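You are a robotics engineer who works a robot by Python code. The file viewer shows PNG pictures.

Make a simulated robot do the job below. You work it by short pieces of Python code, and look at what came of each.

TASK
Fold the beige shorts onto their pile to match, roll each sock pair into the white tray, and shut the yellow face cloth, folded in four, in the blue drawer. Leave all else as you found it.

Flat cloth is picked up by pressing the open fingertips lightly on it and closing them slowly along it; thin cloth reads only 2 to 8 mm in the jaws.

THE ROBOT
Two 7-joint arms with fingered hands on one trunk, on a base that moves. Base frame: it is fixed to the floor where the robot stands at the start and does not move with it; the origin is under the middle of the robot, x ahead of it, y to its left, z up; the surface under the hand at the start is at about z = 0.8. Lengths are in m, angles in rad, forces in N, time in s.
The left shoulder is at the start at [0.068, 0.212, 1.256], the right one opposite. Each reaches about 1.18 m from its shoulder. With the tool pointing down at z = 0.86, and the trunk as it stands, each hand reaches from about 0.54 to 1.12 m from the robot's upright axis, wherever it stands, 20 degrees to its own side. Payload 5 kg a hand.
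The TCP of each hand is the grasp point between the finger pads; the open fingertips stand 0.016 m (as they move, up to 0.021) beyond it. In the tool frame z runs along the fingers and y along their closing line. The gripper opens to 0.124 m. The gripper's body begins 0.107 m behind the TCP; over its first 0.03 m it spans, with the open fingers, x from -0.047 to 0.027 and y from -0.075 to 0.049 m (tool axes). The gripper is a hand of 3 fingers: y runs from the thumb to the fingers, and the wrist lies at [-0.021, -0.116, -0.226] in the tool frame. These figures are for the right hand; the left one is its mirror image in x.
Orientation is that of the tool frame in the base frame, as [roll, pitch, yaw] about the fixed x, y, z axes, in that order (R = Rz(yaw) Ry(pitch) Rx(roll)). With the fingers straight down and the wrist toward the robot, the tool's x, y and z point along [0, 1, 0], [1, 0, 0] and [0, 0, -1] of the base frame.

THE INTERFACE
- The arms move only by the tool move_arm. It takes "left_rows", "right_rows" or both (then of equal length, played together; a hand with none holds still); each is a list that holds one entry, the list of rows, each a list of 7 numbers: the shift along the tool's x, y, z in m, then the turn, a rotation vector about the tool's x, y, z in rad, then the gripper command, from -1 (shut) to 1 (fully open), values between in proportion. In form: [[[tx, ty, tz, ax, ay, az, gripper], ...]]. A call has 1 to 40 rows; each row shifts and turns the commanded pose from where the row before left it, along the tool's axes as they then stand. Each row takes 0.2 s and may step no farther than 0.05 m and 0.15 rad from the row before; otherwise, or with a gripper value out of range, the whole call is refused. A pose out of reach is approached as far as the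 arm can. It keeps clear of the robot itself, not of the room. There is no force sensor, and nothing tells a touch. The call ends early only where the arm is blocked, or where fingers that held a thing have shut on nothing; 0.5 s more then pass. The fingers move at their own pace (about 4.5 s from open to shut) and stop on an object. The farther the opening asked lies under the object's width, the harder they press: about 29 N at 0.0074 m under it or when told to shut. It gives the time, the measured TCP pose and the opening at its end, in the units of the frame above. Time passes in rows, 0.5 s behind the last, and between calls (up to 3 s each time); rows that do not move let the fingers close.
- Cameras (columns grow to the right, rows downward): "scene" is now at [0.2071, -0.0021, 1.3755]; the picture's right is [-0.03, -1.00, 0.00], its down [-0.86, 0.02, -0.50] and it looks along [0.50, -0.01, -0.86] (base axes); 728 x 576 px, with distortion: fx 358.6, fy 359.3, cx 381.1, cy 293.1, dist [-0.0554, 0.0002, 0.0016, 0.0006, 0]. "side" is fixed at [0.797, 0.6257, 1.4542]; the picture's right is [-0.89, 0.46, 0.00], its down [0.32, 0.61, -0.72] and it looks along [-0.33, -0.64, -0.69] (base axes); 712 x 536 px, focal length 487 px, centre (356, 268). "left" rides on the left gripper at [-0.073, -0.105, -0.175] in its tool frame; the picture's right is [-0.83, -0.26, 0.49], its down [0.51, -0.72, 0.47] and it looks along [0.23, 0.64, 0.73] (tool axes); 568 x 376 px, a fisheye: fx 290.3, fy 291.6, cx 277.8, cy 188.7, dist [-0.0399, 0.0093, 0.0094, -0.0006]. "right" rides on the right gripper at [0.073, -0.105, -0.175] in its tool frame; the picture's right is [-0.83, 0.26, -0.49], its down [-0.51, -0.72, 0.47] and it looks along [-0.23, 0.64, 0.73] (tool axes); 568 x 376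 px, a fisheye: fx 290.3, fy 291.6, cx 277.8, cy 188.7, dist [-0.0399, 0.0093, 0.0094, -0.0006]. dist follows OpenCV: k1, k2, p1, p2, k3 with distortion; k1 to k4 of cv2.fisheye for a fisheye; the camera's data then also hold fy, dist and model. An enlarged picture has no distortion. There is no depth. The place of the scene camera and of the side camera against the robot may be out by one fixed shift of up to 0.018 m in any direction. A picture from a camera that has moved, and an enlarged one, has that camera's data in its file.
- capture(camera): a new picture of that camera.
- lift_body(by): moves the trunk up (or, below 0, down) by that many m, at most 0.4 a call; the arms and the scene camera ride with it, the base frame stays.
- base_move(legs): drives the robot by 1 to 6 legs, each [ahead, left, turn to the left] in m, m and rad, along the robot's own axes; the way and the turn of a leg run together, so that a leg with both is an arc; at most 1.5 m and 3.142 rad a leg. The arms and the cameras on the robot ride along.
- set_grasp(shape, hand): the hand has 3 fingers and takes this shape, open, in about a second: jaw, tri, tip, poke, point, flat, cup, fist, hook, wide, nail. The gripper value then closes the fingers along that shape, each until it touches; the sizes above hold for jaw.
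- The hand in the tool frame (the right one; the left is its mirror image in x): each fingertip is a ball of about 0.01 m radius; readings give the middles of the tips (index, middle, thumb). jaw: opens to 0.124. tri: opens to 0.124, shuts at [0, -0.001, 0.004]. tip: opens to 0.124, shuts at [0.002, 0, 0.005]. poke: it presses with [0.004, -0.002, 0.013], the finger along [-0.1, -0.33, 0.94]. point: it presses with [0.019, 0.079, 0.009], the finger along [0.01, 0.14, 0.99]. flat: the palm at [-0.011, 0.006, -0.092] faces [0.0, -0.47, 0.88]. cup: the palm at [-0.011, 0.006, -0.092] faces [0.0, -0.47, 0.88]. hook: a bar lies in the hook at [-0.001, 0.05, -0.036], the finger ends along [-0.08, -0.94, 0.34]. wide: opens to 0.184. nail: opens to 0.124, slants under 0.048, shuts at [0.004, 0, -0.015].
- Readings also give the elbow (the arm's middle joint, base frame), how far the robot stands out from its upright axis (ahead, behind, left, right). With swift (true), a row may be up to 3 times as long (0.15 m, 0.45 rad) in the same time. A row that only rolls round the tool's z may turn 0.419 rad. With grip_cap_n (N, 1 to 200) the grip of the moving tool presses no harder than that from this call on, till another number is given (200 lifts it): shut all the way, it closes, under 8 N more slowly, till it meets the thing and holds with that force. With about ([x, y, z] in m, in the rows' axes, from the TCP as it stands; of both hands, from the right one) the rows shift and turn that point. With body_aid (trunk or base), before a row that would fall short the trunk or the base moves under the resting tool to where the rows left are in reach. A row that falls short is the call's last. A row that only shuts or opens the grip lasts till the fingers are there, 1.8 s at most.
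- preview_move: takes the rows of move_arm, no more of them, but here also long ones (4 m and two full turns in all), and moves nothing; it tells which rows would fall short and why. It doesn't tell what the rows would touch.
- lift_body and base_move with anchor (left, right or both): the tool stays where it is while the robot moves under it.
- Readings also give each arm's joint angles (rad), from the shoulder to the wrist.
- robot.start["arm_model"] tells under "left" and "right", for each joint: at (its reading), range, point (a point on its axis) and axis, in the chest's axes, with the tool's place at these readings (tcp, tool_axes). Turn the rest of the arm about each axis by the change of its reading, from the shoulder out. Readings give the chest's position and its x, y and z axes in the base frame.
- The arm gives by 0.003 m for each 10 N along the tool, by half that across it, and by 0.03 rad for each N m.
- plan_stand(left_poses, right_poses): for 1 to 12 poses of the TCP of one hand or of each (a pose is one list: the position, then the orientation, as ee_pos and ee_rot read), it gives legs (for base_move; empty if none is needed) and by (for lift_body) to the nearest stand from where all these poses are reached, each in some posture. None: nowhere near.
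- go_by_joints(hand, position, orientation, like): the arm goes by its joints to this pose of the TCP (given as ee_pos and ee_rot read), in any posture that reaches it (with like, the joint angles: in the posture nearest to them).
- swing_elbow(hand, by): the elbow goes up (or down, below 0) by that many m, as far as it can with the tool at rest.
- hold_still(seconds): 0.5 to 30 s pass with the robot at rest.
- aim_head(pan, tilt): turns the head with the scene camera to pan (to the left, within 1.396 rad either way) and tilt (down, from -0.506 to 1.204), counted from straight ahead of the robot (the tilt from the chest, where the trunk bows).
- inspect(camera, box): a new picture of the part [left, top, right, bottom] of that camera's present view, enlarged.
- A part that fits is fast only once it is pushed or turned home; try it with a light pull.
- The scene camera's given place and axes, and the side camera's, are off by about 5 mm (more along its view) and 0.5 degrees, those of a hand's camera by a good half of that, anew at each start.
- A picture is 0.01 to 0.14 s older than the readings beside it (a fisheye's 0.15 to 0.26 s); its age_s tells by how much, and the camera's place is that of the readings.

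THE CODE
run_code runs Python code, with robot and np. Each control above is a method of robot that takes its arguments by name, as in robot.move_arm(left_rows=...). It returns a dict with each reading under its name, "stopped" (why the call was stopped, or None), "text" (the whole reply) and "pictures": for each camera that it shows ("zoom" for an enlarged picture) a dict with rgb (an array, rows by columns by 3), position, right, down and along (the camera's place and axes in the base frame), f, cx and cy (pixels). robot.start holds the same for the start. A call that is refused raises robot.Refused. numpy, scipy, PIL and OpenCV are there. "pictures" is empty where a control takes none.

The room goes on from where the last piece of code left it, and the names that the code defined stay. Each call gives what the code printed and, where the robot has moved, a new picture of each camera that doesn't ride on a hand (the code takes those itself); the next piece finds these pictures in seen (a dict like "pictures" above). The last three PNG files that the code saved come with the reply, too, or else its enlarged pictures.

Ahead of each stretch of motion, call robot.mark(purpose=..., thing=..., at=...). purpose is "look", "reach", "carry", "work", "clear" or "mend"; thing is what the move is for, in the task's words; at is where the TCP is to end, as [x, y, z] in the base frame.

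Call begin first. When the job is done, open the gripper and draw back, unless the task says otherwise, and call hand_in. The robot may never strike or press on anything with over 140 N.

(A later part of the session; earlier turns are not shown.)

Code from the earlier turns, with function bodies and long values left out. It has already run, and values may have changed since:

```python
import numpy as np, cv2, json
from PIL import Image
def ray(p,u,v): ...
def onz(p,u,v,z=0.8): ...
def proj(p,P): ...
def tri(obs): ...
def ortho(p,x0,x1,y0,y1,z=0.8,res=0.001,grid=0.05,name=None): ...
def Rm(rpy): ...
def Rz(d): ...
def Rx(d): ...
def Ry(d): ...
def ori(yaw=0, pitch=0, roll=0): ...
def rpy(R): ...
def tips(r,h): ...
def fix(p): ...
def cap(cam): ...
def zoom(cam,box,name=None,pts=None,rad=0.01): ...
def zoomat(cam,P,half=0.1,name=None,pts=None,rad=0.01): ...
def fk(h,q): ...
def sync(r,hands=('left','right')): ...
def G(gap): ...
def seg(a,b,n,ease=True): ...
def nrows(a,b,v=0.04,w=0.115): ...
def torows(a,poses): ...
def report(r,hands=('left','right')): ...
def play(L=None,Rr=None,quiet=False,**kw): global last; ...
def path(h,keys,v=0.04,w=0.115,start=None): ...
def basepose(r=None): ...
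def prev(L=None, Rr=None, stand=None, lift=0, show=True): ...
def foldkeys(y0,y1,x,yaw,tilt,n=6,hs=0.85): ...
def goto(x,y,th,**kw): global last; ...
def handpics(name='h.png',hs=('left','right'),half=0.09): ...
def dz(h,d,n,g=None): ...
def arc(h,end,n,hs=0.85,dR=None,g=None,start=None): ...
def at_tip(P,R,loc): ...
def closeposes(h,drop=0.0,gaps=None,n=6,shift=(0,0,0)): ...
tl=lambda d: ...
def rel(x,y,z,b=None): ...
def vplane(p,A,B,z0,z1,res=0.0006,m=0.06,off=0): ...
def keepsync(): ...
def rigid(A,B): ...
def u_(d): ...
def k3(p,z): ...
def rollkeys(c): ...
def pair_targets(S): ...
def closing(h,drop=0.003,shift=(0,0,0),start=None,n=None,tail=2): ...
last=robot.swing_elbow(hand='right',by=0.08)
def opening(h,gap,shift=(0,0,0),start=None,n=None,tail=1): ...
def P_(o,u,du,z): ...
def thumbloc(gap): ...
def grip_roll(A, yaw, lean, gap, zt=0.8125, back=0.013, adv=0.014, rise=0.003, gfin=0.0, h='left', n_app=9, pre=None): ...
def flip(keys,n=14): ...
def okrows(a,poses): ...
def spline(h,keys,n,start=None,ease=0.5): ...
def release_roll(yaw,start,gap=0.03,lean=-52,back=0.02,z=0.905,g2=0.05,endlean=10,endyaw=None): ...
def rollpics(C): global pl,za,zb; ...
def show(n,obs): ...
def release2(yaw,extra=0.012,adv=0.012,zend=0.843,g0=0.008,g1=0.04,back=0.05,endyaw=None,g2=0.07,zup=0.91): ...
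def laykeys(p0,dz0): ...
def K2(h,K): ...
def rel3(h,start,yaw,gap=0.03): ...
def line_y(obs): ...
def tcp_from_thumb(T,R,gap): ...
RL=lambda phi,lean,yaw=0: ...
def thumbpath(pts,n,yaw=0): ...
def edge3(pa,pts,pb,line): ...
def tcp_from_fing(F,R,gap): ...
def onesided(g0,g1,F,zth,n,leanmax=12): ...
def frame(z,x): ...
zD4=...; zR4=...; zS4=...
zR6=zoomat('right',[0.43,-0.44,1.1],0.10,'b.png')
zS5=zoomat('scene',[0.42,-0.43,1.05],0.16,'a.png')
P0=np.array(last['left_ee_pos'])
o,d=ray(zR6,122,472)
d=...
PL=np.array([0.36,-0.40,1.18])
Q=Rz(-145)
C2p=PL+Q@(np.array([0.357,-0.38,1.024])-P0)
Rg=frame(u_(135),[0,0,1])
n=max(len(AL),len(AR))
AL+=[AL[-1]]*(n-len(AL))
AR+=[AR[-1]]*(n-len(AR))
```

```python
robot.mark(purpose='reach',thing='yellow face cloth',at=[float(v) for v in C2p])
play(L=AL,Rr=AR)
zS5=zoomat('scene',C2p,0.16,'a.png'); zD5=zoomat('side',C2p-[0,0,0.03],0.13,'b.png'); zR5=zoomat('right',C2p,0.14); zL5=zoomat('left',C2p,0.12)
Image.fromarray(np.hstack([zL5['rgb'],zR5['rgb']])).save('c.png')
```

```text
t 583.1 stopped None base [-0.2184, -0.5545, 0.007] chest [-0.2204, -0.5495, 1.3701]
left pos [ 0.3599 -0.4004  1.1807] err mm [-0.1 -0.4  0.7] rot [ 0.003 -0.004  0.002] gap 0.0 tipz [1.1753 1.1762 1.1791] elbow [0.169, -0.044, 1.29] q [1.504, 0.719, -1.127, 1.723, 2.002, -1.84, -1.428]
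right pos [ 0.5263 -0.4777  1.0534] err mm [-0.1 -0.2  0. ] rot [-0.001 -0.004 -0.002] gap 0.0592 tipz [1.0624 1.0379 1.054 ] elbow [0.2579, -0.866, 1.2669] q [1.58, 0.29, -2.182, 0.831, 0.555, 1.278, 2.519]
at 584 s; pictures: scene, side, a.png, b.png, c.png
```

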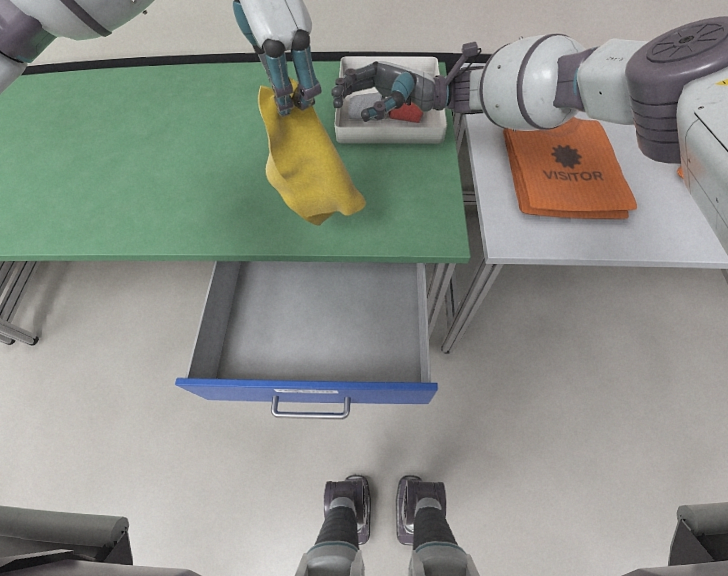

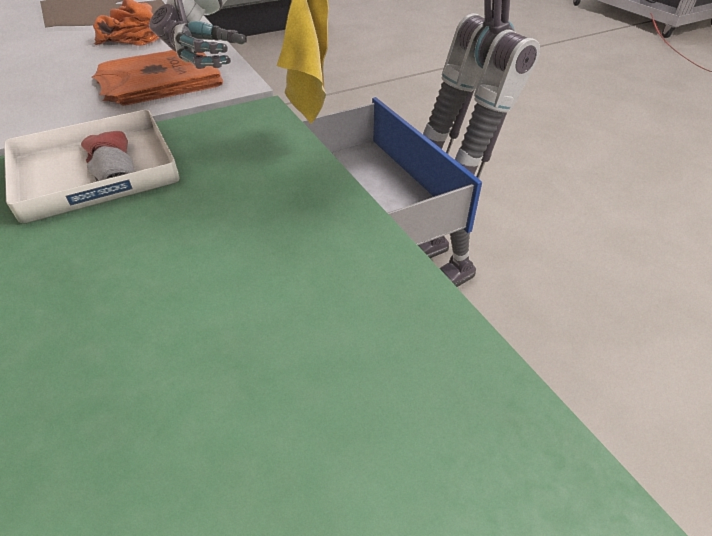

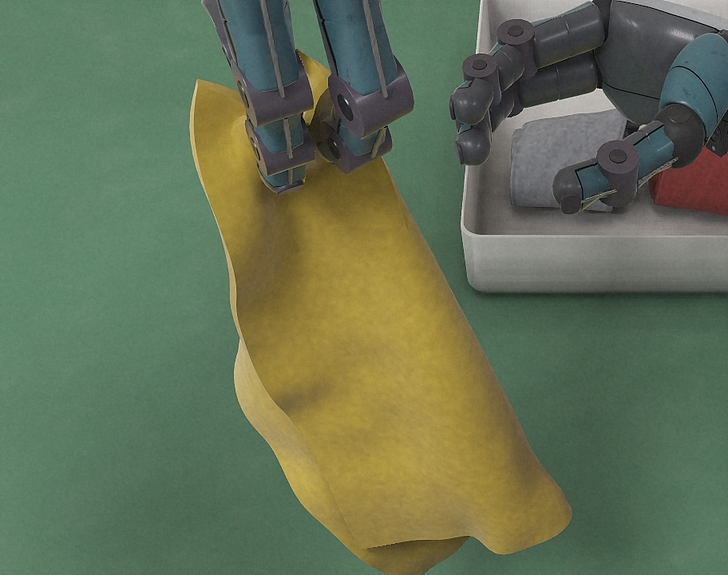

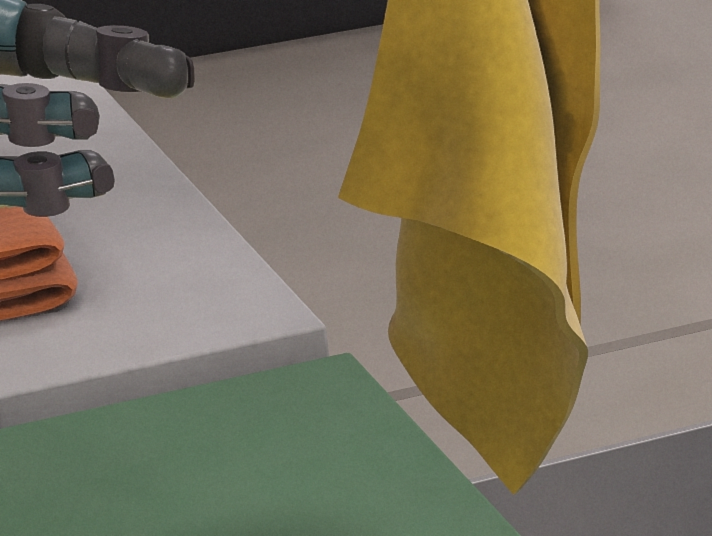

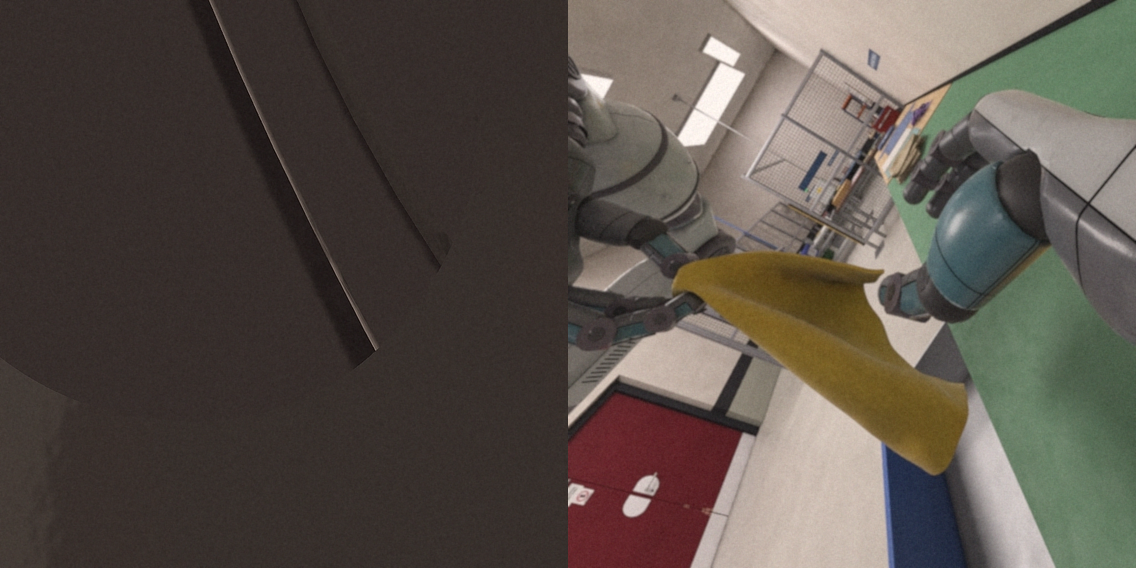

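```python
print('C2',tri([(zD5,339,196),(zR5,315,271)]))
zR6=zoomat('right',C2p+[0,0,0.02],0.06,'a.png'); zD6=zoomat('side',C2p+[0,0,0.0],0.07,'b.png')
```

```text
C2 (array([ 0.4576, -0.3935,  1.0299]), [0.0012069268949214693, 0.001206926894921379])
at 585 s; pictures: a.png, b.png
```

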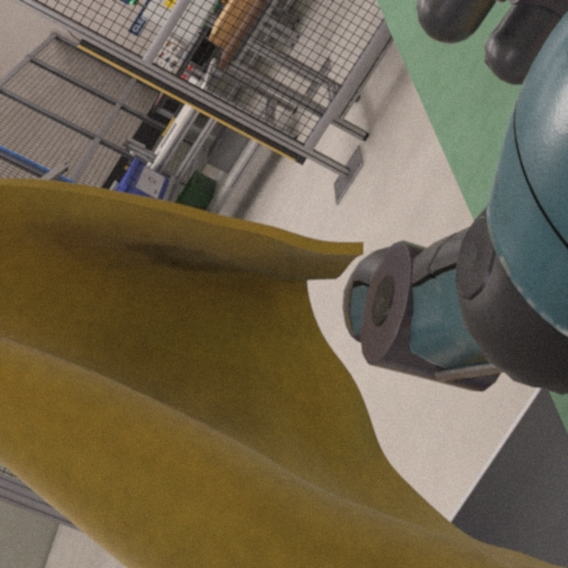

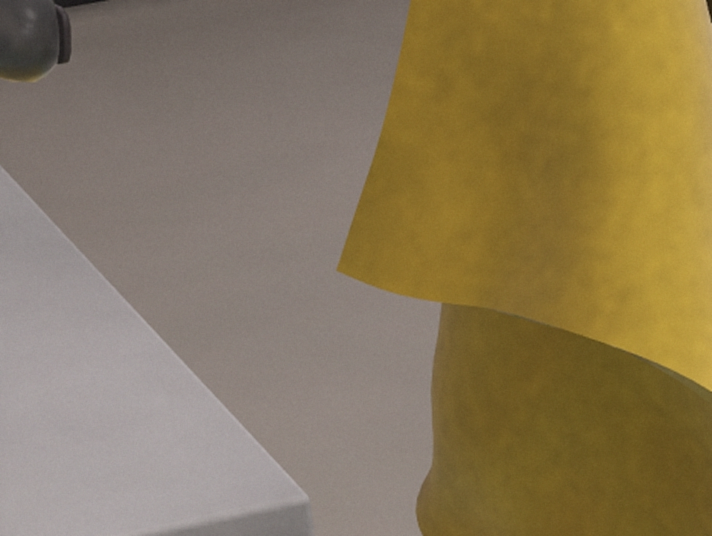

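```python
print('C2',tri([(zD6,337,269),(zR6,362,246)]))
print('end edge'); edge3(zD6,[(350,232),(368,175),(388,110),(408,10)],zR6,[(362,246),(320,243),(270,228),(200,210),(120,192),(40,180),(0,180)])
print('low edge'); edge3(zD6,[(370,284),(410,296),(445,303),(500,310),(580,335)],zR6,[(362,252),(338,277),(308,281),(312,315),(335,355),(358,385),(380,445),(450,520)])
```

```text
C2 (array([ 0.4565, -0.3948,  1.0274]), [0.0008835926342646341, 0.0008835926342646288])
end edge
(350, 232) [ 0.4521 -0.3934  1.0366] 0.0
(368, 175) [ 0.4472 -0.3904  1.0498] 0.0001
(388, 110) [ 0.4421 -0.3863  1.0651] 0.0002
(408, 10) [ 0.4357 -0.3836  1.0872] 0.0001
low edge
(370, 284) [ 0.4267 -0.4577  0.9973] 0.0
(410, 296) [ 0.421  -0.4443  0.998 ] 0.0
(445, 303) [ 0.4181 -0.4268  1.0018] 0.0
(500, 310) [ 0.4149 -0.3966  1.0101] 0.0
(580, 335) [ 0.4136 -0.3477  1.0212] 0.0
at 585 s; pictures: none, as the robot has not moved
```

```python
C2=np.array([0.4565,-0.3945,1.028]); e=np.array([-0.35,0.22,0.91]); e/=np.linalg.norm(e)
zt=u_(141)*np.cos(np.radians(24))-[0,0,np.sin(np.radians(24))]; Rg=frame(zt,e); print(Rg)
pg=C2+0.031*e+0.0155*Rg[:,2]; print(pg)
A=spline('right',[(pg-0.055*Rg[:,2],Rg,G(0.045)),(pg,Rg,G(0.038))],10)
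A+=closing('right',0,start=A[-1])
t=prev(Rr=A)
if t.startswith('every'):
    robot.mark(purpose='reach',thing='yellow face cloth',at=[float(v) for v in pg])
    play(Rr=A)
    zR6=zoomat('right',pg,0.06,'a.png'); zD6=zoomat('side',pg-[0,0,0.03],0.09,'b.png')
```

```text
[[-0.3467  0.613  -0.71  ]
 [ 0.2173  0.7888  0.5749]
 [ 0.9124  0.0451 -0.4067]]
[ 0.4346 -0.3788  1.0499]
every row is in reach
t 591.4 stopped None base [-0.2185, -0.5545, 0.007] chest [-0.2206, -0.5496, 1.3702]
right pos [ 0.4346 -0.3785  1.0492] err mm [-0.   0.3 -0.7] rot [0.001 0.001 0.002] gap 0.0 tipz [1.0558 1.0329 1.0472] elbow [0.2671, -0.872, 1.349] q [1.754, 0.3, -2.187, 1.248, 0.328, 0.85, 2.337]
at 592 s; pictures: scene, side, a.png, b.png
```

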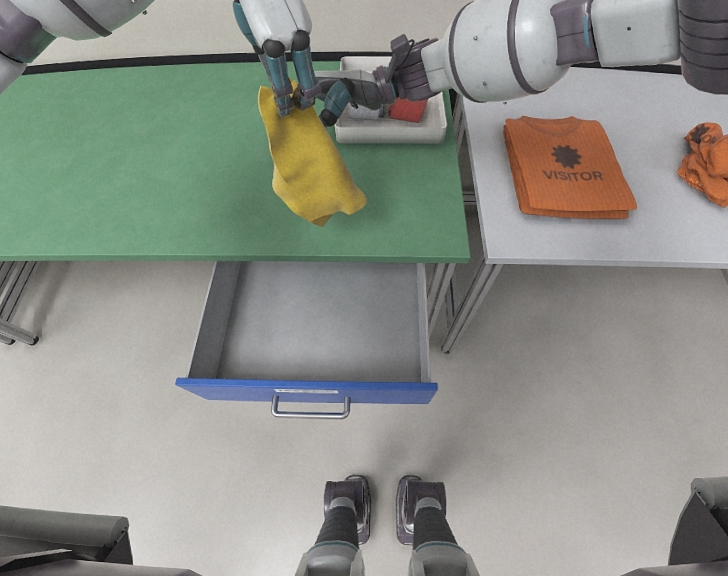

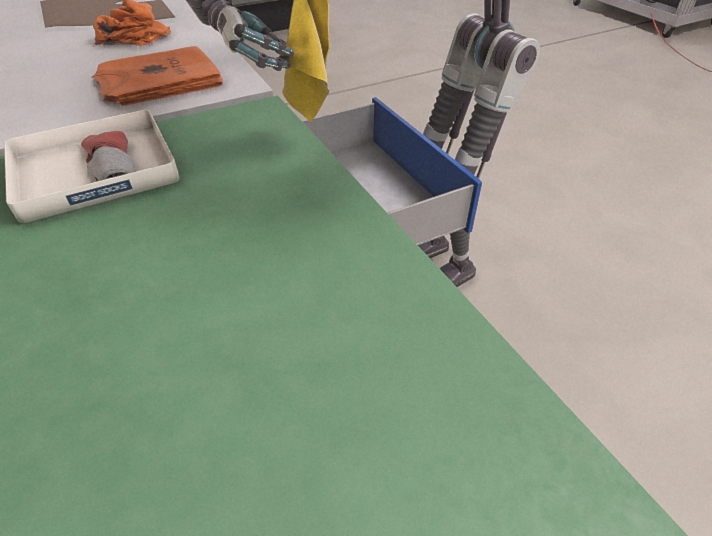

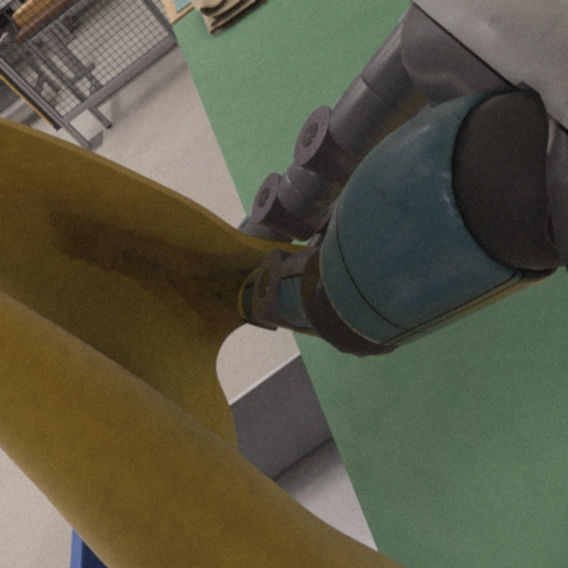

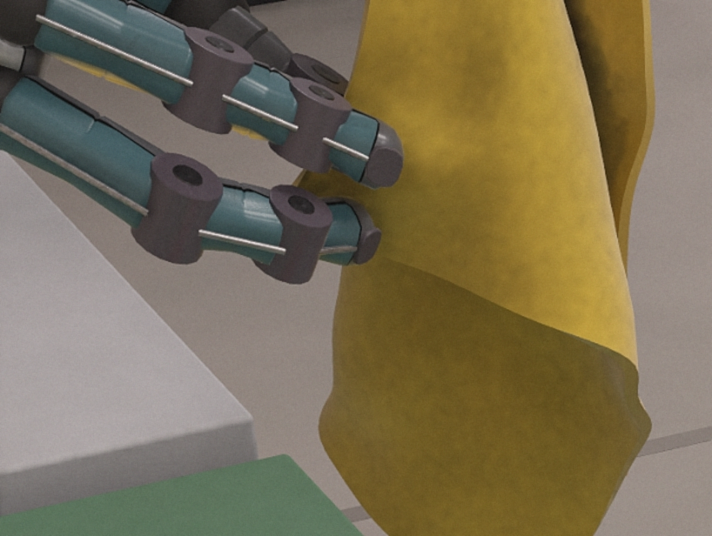

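```python
robot.mark(purpose='mend',thing='yellow face cloth',at=[0.548,-0.49,1.11])
AL=spline('left',[(np.array([0.362,-0.44,1.15]),ori(-118,-3),-1),(np.array([0.365,-0.49,1.097]),ori(-90,0),-1)],18)
AR=spline('right',[(np.array([0.50,-0.43,1.07]),frame(u_(135)-[0,0,1.7],[-0.8,0.25,0.5]),-1),(np.array([0.548,-0.49,1.11]),ori(90,0),-1)],18)
n=max(len(AL),len(AR)); AL+=[AL[-1]]*(n-len(AL)); AR+=[AR[-1]]*(n-len(AR))
print([round(float(np.linalg.norm(a[0]-b[0])),3) for a,b in zip(AL,AR)])
t=prev(L=AL,Rr=AR)
if t.startswith('every'):
    play(L=AL,Rr=AR)
    zS4=zoomat('scene',[0.45,-0.49,0.96],0.2,'a.png'); zD4=zoomat('side',[0.45,-0.49,0.96],0.2,'b.png')
    pl=cap('left'); pr=cap('right'); Image.fromarray(np.hstack([pl['rgb'],pr['rgb']])).resize((1704,564)).save('c.png')
```

```text
[0.152, 0.152, 0.153, 0.153, 0.154, 0.154, 0.155, 0.156, 0.158, 0.16, 0.162, 0.164, 0.167, 0.17, 0.174, 0.177, 0.181, 0.183]
every row is in reach
t 595.8 stopped None base [-0.2185, -0.5545, 0.007] chest [-0.2197, -0.5498, 1.3696]
left pos [ 0.3649 -0.4909  1.0984] err mm [-0.1 -0.9  1.4] rot [-0.002 -0.     0.002] gap 0.0 tipz [1.0944 1.0934 1.0956] elbow [0.1352, -0.0182, 1.244] q [1.365, 0.792, -1.169, 1.911, 1.688, -1.211, -0.562]
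right pos [ 0.5483 -0.4907  1.1099] err mm [ 0.3 -0.7 -0.1] rot [ 0.001 -0.002 -0.   ] gap 0.0 tipz [1.104  1.1047 1.1047] elbow [0.2502, -0.8671, 1.498] q [2.086, 0.288, -2.253, 1.269, -0.389, 0.789, 1.944]
at 596 s; pictures: scene, side, a.png, b.png, c.png
```

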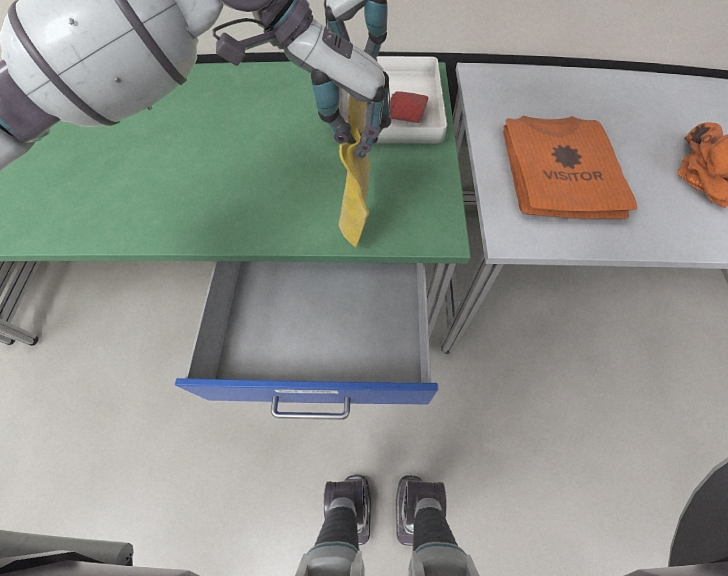

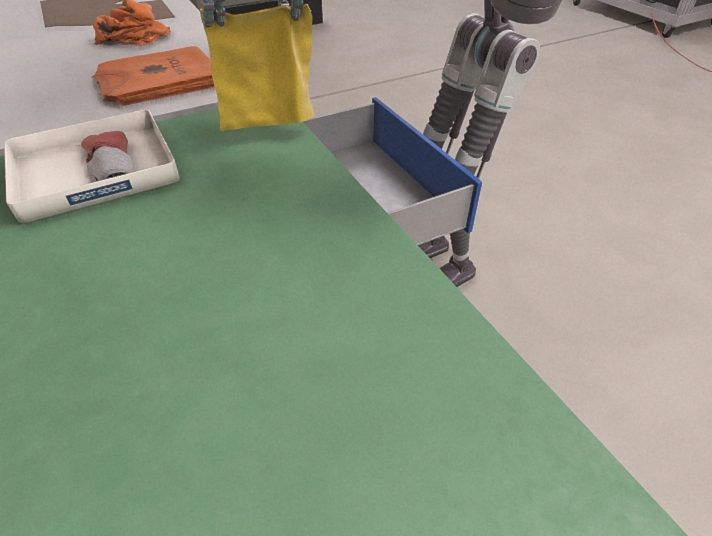

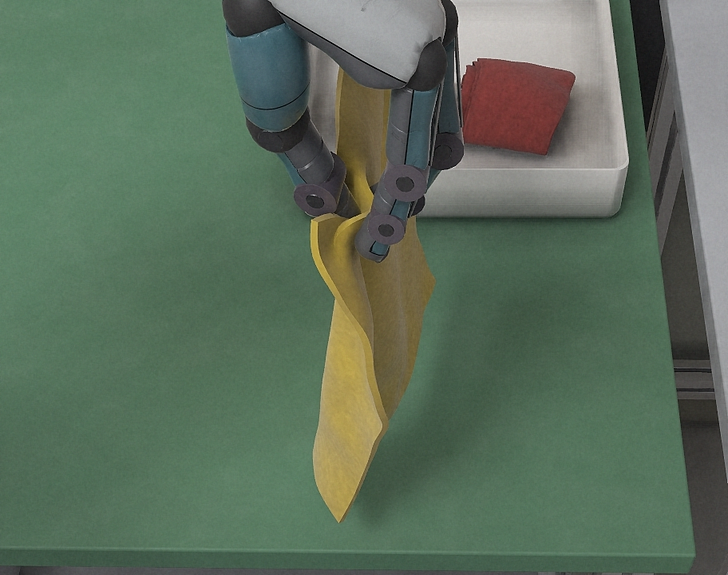

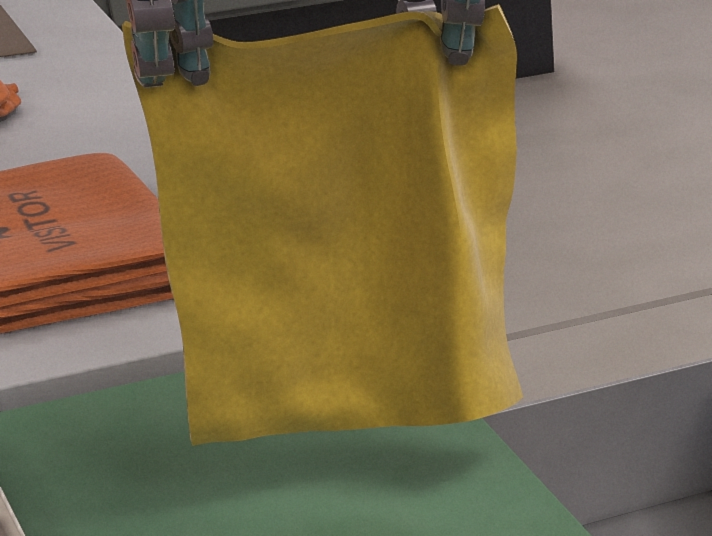

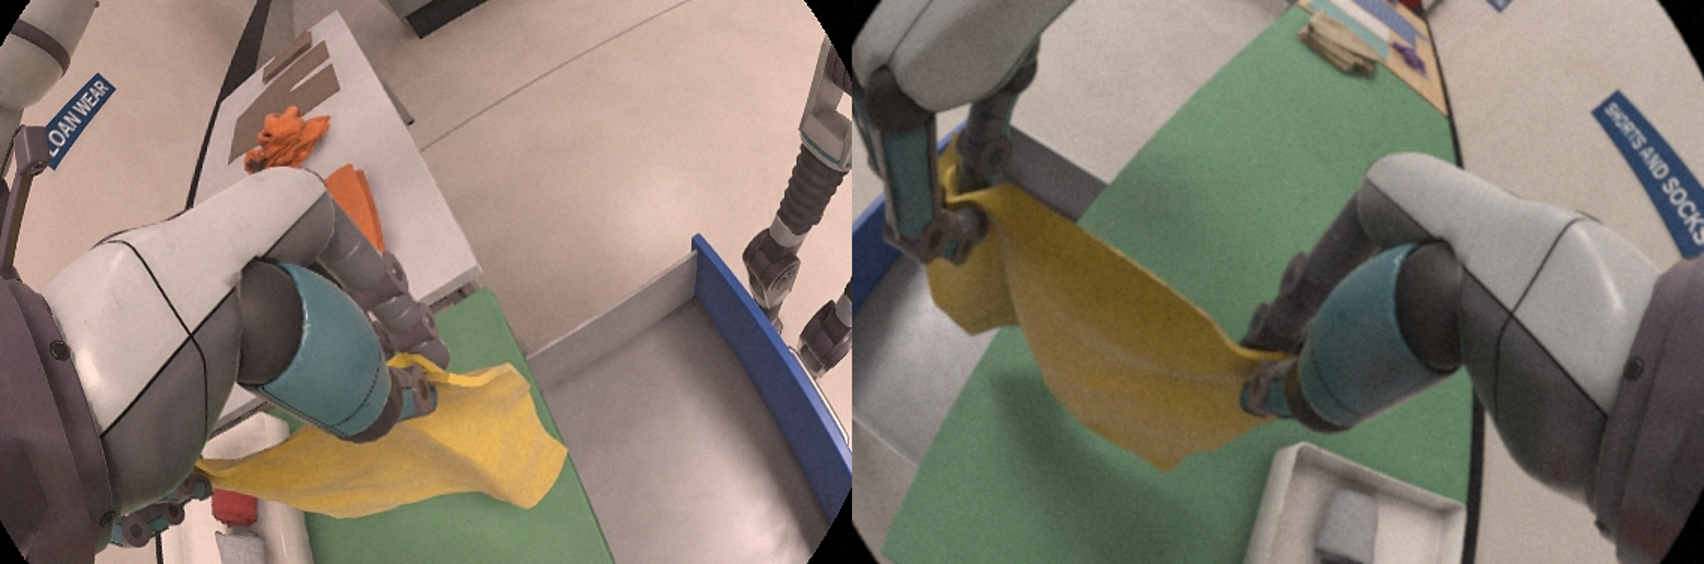

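```python
print('near',tri([(zS4,338,521),(zD4,521,401),(pl,567/1.5,453/1.5)])); print('far',tri([(zS4,434,283),(zD4,192,445)]))
print('A',tri([(zS4,313,218),(zD4,500,6)]))
xl,xr=0.358,0.556
YZ=[(-0.478,1.066),(-0.45,1.05),(-0.405,1.038),(-0.355,1.01),(-0.318,0.972),(-0.302,0.94)]
KL=[(np.array([xl,y,z-0.010]),ori(-90,8*min(1,i/2)*(i<4)),-1) for i,(y,z) in enumerate(YZ)]
KR=[(np.array([xr,y,z+0.002]),ori(90,-8*min(1,i/2)*(i<4)),-1) for i,(y,z) in enumerate(YZ)]
AL=spline('left',KL,19); AR=spline('right',KR,19); print(len(AL),len(AR))
t=prev(L=AL+[[np.array([xl,-0.37,0.89]),ori(-90,-28),-1],[np.array([xl,-0.44,0.836]),ori(-90,-42),-1]],Rr=AR+[[np.array([xr,-0.38,0.89]),ori(90,25),-1],[np.array([xr,-0.45,0.828]),ori(90,38),-1]])
```

```text
near (array([ 0.3429, -0.4687,  0.8494]), [0.004119766694008766, 0.002245734632532749, 0.004190536117358575])
far (array([ 0.5815, -0.5309,  0.845 ]), [0.004297570461270091, 0.004297570461270034])
A (array([ 0.3411, -0.4733,  1.1161]), [0.0012637982568930752, 0.0012637982568928451])
19 19
every row is in reach
at 599 s; pictures: scene, side
```

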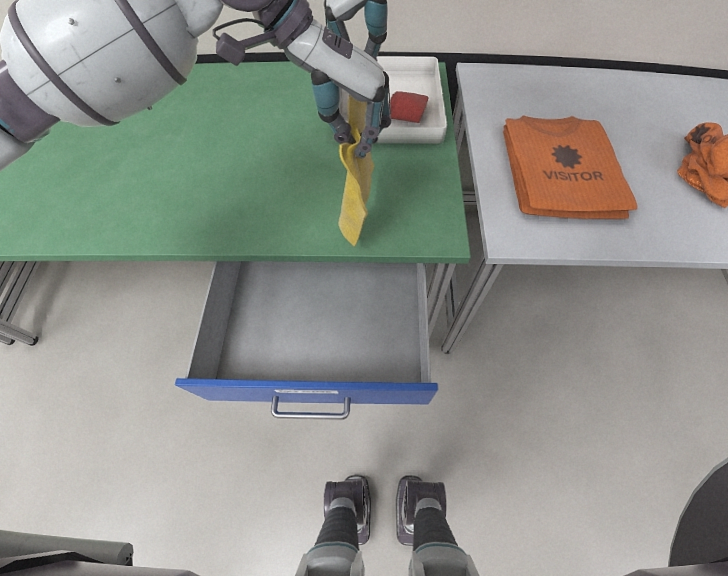

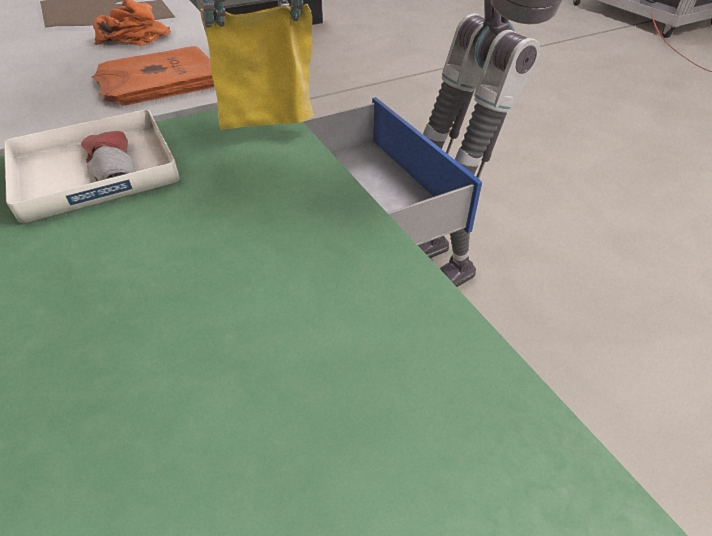

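```python
xl,xr=0.355,0.557
YZ=[(-0.482,1.07),(-0.455,1.051),(-0.405,1.038),(-0.35,1.008),(-0.308,0.968),(-0.29,0.935)]
KL=[(np.array([xl,y,z-0.010]),ori(-90,8*min(1,i/2)*(i<5)),-1) for i,(y,z) in enumerate(YZ)]
KR=[(np.array([xr,y,z+0.002]),ori(90,-8*min(1,i/2)*(i<5)),-1) for i,(y,z) in enumerate(YZ)]
AL=spline('left',KL,20); AR=spline('right',KR,20)
t=prev(L=AL,Rr=AR)
if t.startswith('every'):
    robot.mark(purpose='work',thing='yellow face cloth',at=[xl,-0.29,0.925])
    play(L=AL,Rr=AR)
    zS4=zoomat('scene',[0.45,-0.40,0.84],0.19,'a.png'); zD4=zoomat('side',[0.45,-0.40,0.85],0.19,'b.png')
    pl=cap('left'); pr=cap('right'); Image.fromarray(np.hstack([pl['rgb'],pr['rgb']])).resize((1704,564)).save('c.png')
```

```text
every row is in reach
t 607.0 stopped None base [-0.2184, -0.5545, 0.007] chest [-0.2208, -0.5497, 1.3707]
left pos [ 0.3564 -0.2903  0.9269] err mm [ 1.4 -0.3  1.9] rot [ 0.002 -0.003  0.   ] gap 0.0 tipz [0.9229 0.9219 0.9241] elbow [0.0091, 0.0651, 1.2138] q [1.072, 1.059, -1.148, 1.77, 1.791, -1.098, -1.087]
right pos [ 0.5555 -0.2893  0.9365] err mm [-1.5  0.7 -0.5] rot [0.006 0.002 0.006] gap 0.0 tipz [0.9307 0.9313 0.9312] elbow [0.267, -0.702, 1.2729] q [1.56, -0.044, -1.754, 0.775, -1.026, 0.881, 2.15]
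at 607 s; pictures: scene, side, a.png, b.png, c.png
```

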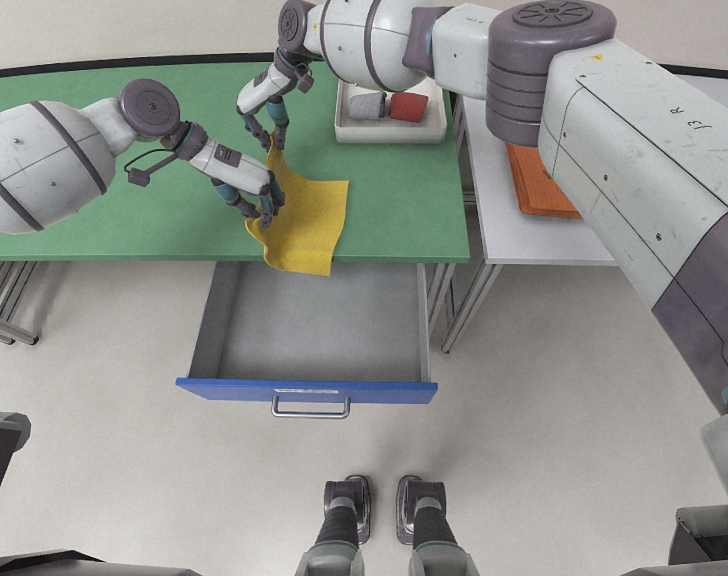

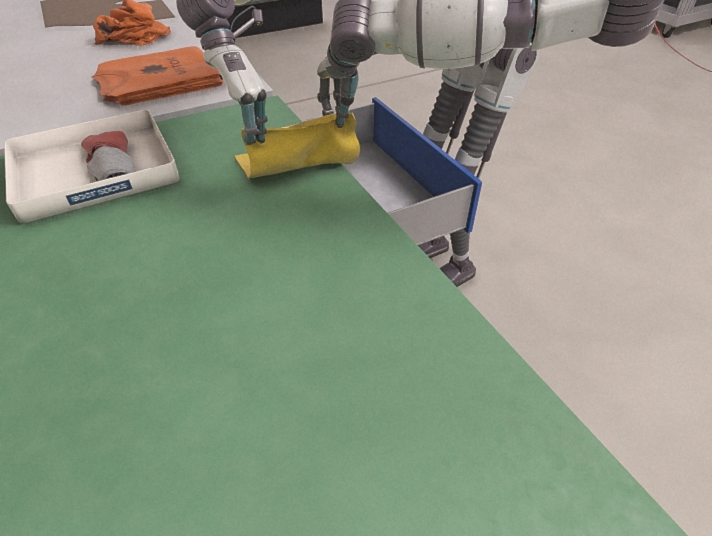

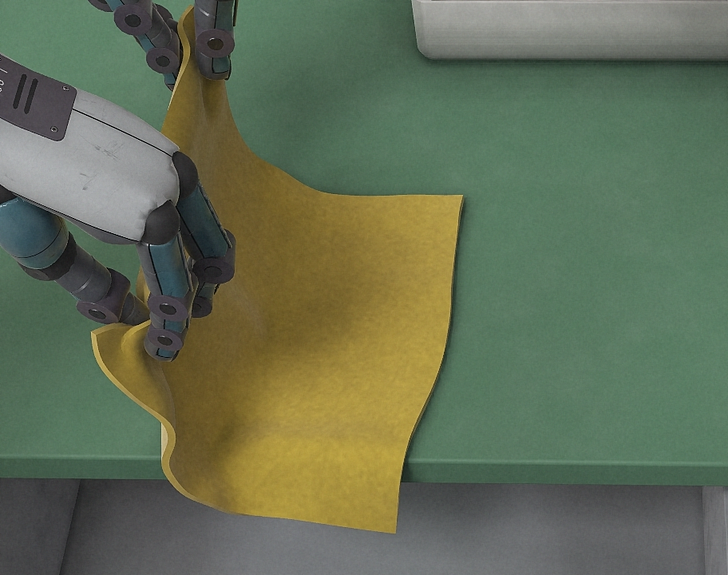

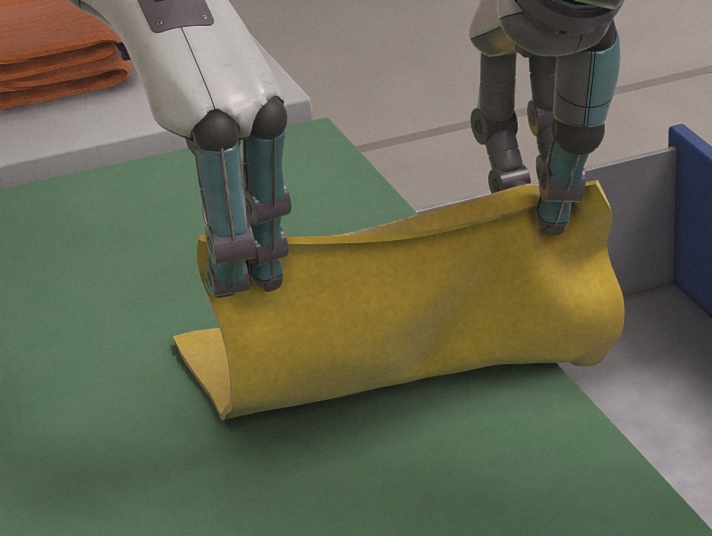

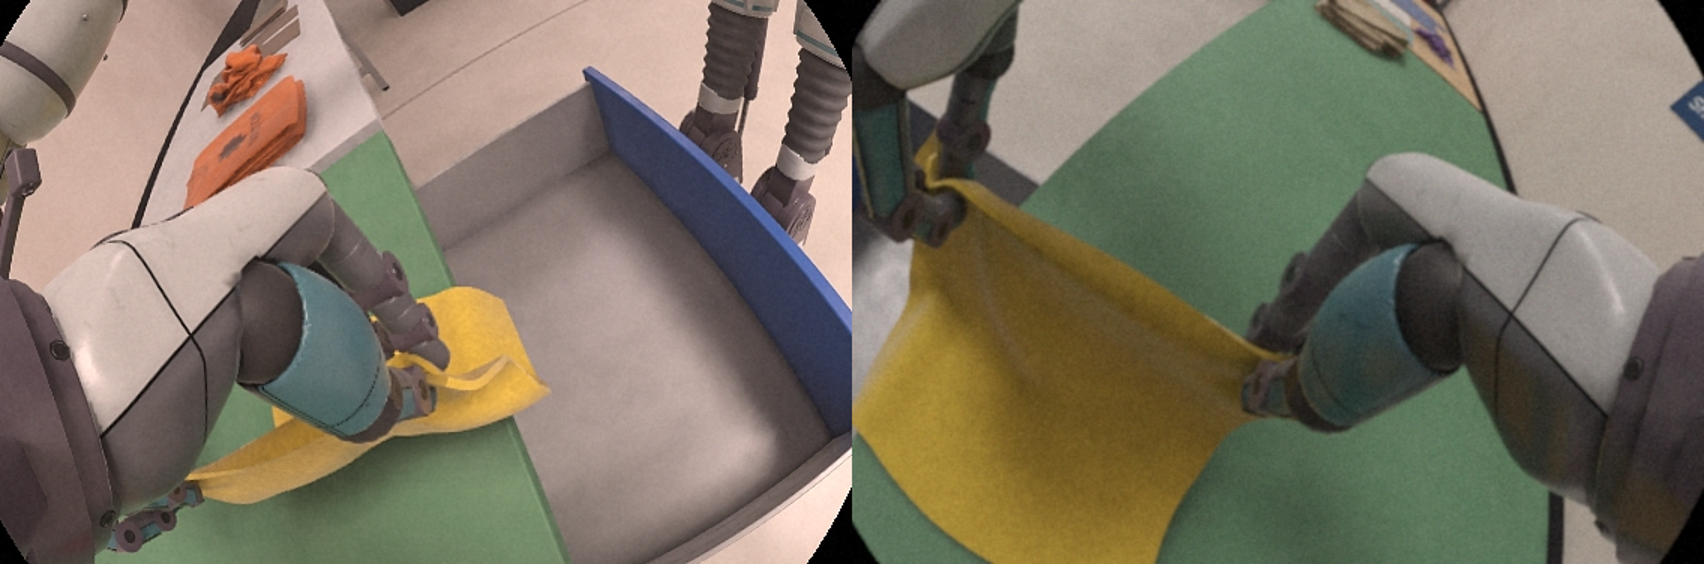

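```python
print('near',tri([(zS4,395,533),(pl,503/1.5,300/1.5)])); print('far',tri([(zS4,464,195),(zD4,174,337)]),onz(zS4,464,195,0.803))
print([np.round(onz(zS4,u,v,0.803),3) for u,v in[(455,280),(448,340),(432,390),(412,435),(402,475)]])
print('near edge',[np.round(onz(zS4,u,v,0.795),3) for u,v in[(310,522),(240,514)]],'far edge',[np.round(onz(zS4,u,v,0.803),3) for u,v in[(400,196),(335,194)]])
print('A',tri([(zS4,92,333),(zD4,598,181)]),'C2',tri([(zS4,193,7),(zD4,201,236)]))
```

```text
near (array([ 0.3185, -0.4131,  0.7564]), [0.0013266939329372618, 0.0013266939329373488])
far (array([ 0.5709, -0.4507,  0.8057]), [0.001428563277471816, 0.0014285632774718926]) [ 0.5753 -0.4509  0.803 ]
[array([ 0.496, -0.448,  0.803]), array([ 0.444, -0.446,  0.803]), array([ 0.402, -0.438,  0.803]), array([ 0.367, -0.427,  0.803]), array([ 0.336, -0.423,  0.803])]
near edge [array([ 0.305, -0.366,  0.795]), array([ 0.311, -0.321,  0.795])] far edge [array([ 0.574, -0.405,  0.803]), array([ 0.576, -0.357,  0.803])]
A (array([ 0.3338, -0.2721,  0.9438]), [0.002012350679203834, 0.0020123506792038594]) C2 (array([ 0.5772, -0.295 ,  0.956 ]), [0.0014416376195169865, 0.001441637619516904])
at 607 s; pictures: none, as the robot has not moved
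```

```python
KL=[(np.array([0.378,-0.276,0.93]),ori(-90,0),-1),(np.array([0.393,-0.262,0.932]),ori(-90,-3),-1),(np.array([0.388,-0.285,0.918]),ori(-90,-15),-1),(np.array([0.378,-0.325,0.882]),ori(-90,-30),-1),(np.array([0.372,-0.356,0.848]),ori(-90,-42),-1)]
KR=[(np.array([0.575,-0.278,0.94]),ori(90,0),-1),(np.array([0.589,-0.266,0.942]),ori(90,3),-1),(np.array([0.584,-0.295,0.926]),ori(90,14),-1),(np.array([0.573,-0.345,0.885]),ori(90,28),-1),(np.array([0.566,-0.385,0.842]),ori(90,38),-1)]
AL=spline('left',KL[:2],6); AL+=spline('left',KL[2:],14,start=AL[-1])
AR=spline('right',KR[:2],6); AR+=spline('right',KR[2:],14,start=AR[-1])
print(len(AL),len(AR),[round(float(np.linalg.norm(a[0]-b[0])),3) for a,b in zip(AL,AR)])
t=prev(L=AL,Rr=AR)
if t.startswith('every'):
    robot.mark(purpose='work',thing='yellow face cloth',at=[0.372,-0.356,0.848])
    play(L=AL,Rr=AR)
    zS4=zoomat('scene',[0.45,-0.37,0.81],0.16,'a.png'); zD4=zoomat('side',[0.45,-0.37,0.82],0.16,'b.png')
    pl=cap('left'); pr=cap('right'); Image.fromarray(np.hstack([pl['rgb'],pr['rgb']])).resize((1704,564)).save('c.png')
```

```text
20 20 [0.201, 0.2, 0.198, 0.197, 0.197, 0.196, 0.196, 0.196, 0.196, 0.196, 0.196, 0.196, 0.196, 0.196, 0.196, 0.196, 0.196, 0.196, 0.196, 0.196]
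every row is in reach
t 611.8 stopped None base [-0.2184, -0.5545, 0.007] chest [-0.2202, -0.5497, 1.37]
left pos [ 0.3723 -0.3569  0.8492] err mm [ 0.3 -0.9  1.2] rot [-0.001 -0.003  0.003] gap 0.0 tipz [0.8404 0.8399 0.8527] elbow [0.1441, -0.064, 1.178] q [1.244, 0.675, -1.466, 1.705, 1.105, -1.487, -0.525]
right pos [ 0.5657 -0.3849  0.8409] err mm [-0.3  0.1 -1.1] rot [ 0.     0.001 -0.001] gap 0.0 tipz [0.8411 0.84   0.8298] elbow [0.206, -0.7728, 1.1089] q [1.155, 0.099, -1.183, 0.576, -0.707, 1.054, 1.335]
at 612 s; pictures: scene, side, a.png, b.png, c.png
```

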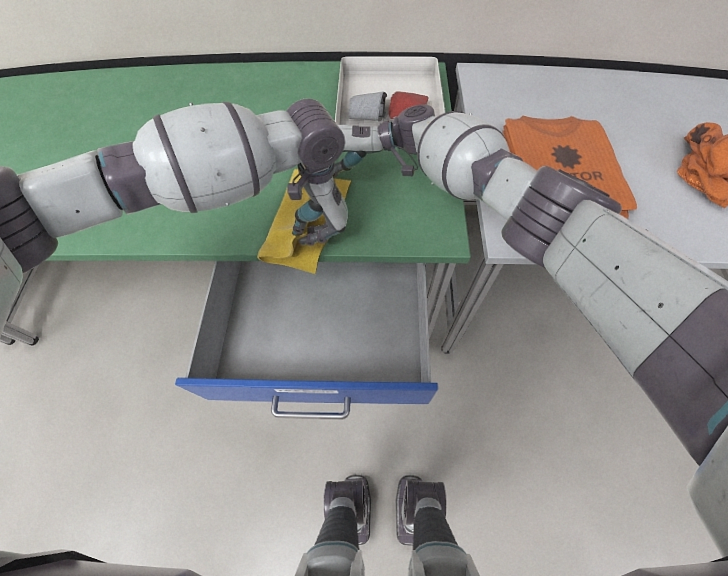

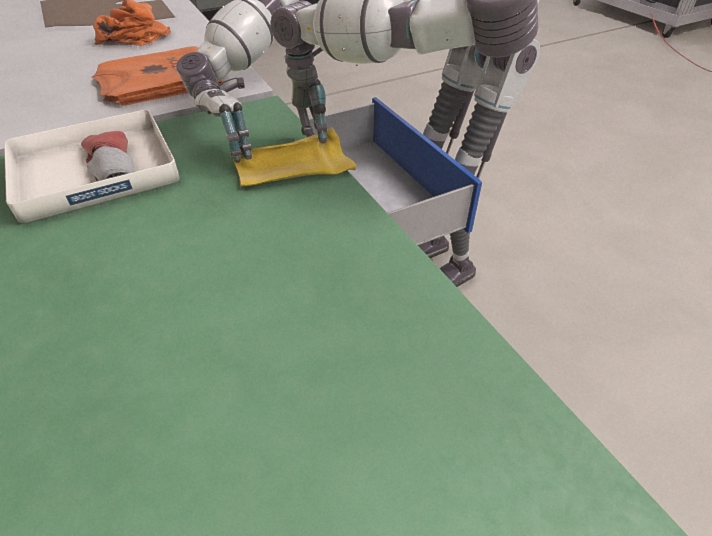

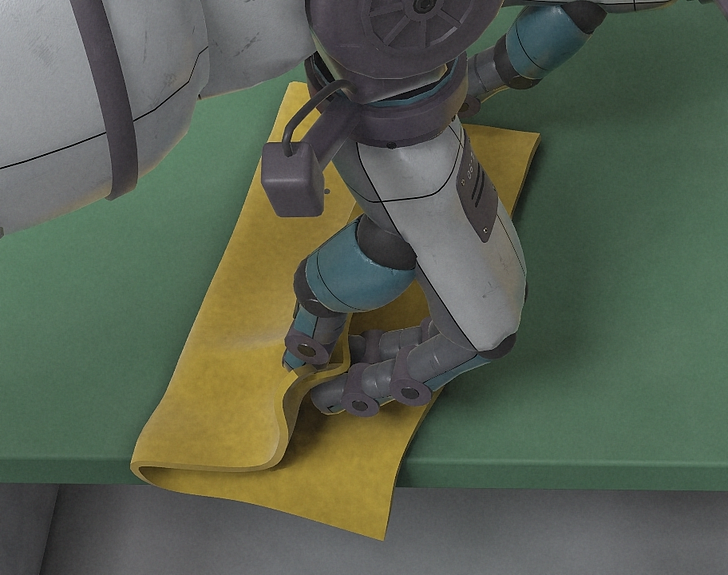

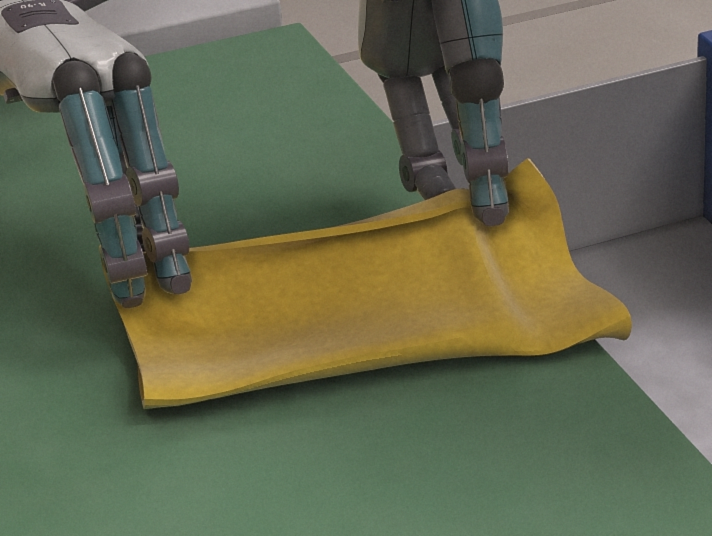

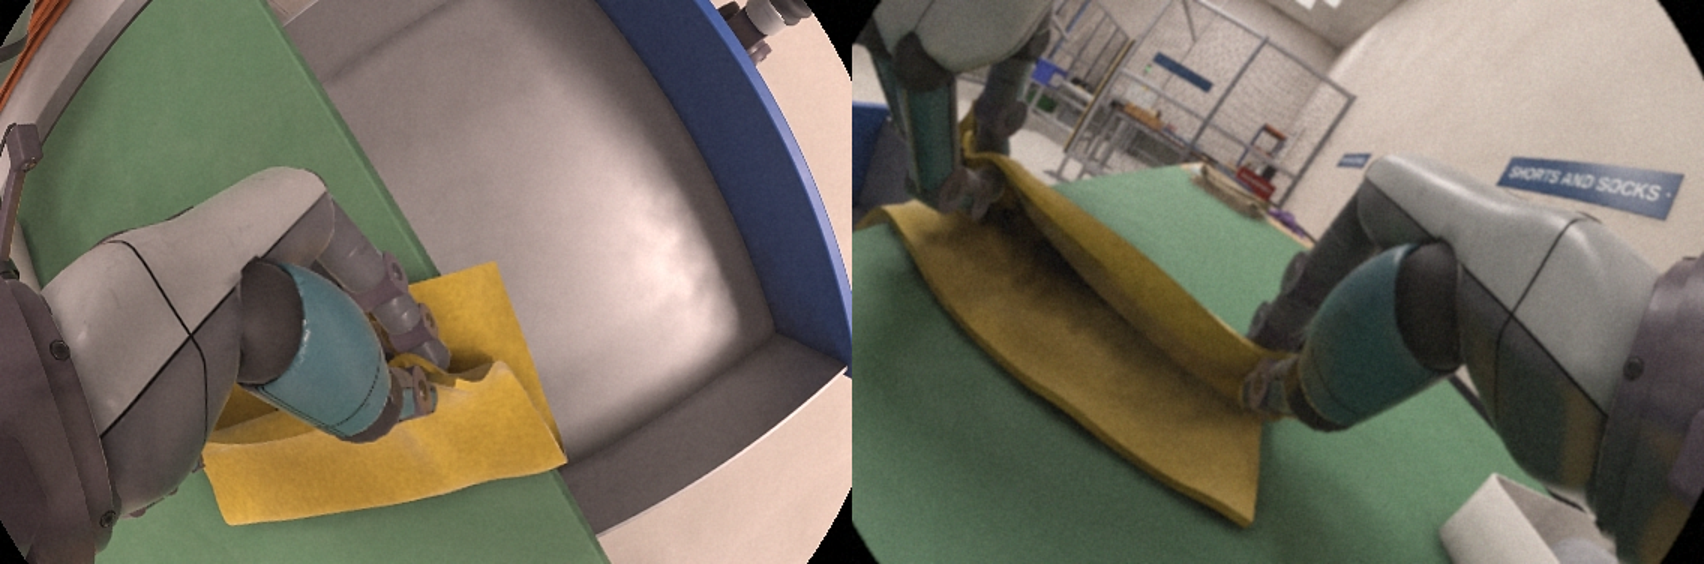

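```python
N_=tri([(zS4,384,540),(pl,496/1.5,262/1.5)]); F_=tri([(zS4,541,133),(pr,1249/1.5-568,526/1.5)]); print('near',N_,'far',F_)
print('tube near',tri([(zS4,131,469),(pl,567/1.5,462/1.5),(zD4,631,325)]),'tube far',tri([(zS4,291,82),(zD4,143,403),(pl,228/1.5,524/1.5)]))
print('A',tri([(zS4,303,378),(zD4,529,160),(pl,499/1.5,361/1.5)]))
print([np.round(onz(zS4,u,v,0.803),3) for u,v in[(515,205),(437,395),(402,460)]])
```

```text
near (array([ 0.3139, -0.3809,  0.7762]), [0.0029134431268783745, 0.0029134431268784187]) far (array([ 0.5686, -0.4581,  0.8078]), [0.0024435064968651044, 0.0024435064968650736])
tube near (array([ 0.3327, -0.2548,  0.8142]), [0.003726744090319267, 0.0028721754157397658, 0.0015135733767017217]) tube far (array([ 0.6024, -0.3054,  0.8161]), [0.0035668390468119723, 0.0017508372636670544, 0.0028275319183332184])
A (array([ 0.3397, -0.3537,  0.8736]), [0.008499256435947365, 0.0064589046891092815, 0.013393452769600607])
[array([ 0.521, -0.444,  0.803]), array([ 0.389, -0.41 ,  0.803]), array([ 0.347, -0.395,  0.803])]
at 612 s; pictures: none, as the robot has not moved
```

```python
RLf=ori(-106,-42); RRf=ori(74,38)
AL=spline('left',[(np.array([0.364,-0.346,0.840]),RLf,-1)],7); AR=spline('right',[(np.array([0.547,-0.420,0.832]),RRf,-1)],7)
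AL+=opening('left',0.028,-0.45*0.028*RLf[:,1],start=AL[-1],tail=1); AR+=opening('right',0.028,0.45*0.028*RRf[:,1],start=AR[-1],tail=1)
t=prev(L=AL,Rr=AR)
if t.startswith('every'):
    robot.mark(purpose='work',thing='yellow face cloth',at=[0.364,-0.346,0.84])
    play(L=AL,Rr=AR)
    zS4=zoomat('scene',[0.45,-0.37,0.81],0.16,'a.png'); zD4=zoomat('side',[0.45,-0.37,0.82],0.16,'b.png')
    pl=cap('left'); pr=cap('right'); Image.fromarray(np.hstack([pl['rgb'],pr['rgb']])).resize((1704,564)).save('c.png')
```

```text
every row is in reach
t 615.0 stopped None base [-0.2185, -0.5545, 0.007] chest [-0.2206, -0.5496, 1.3701]
left pos [ 0.3668 -0.3376  0.8492] err mm [ 0.2 -0.6  0.8] rot [ 0.002 -0.004  0.002] gap 0.0332 tipz [0.8265 0.8263 0.8629] elbow [0.1339, -0.0439, 1.191] q [1.265, 0.73, -1.52, 1.777, 1.093, -1.445, -0.764]
right pos [ 0.5494 -0.4109  0.8383] err mm [-0.3 -0.4 -1.5] rot [-0.002 -0.001  0.005] gap 0.028 tipz [0.8482 0.8487 0.8206] elbow [0.1632, -0.8828, 1.077] q [1.045, 0.333, -1.227, 1.051, -0.709, 0.586, 1.503]
at 616 s; pictures: scene, side, a.png, b.png, c.png
```

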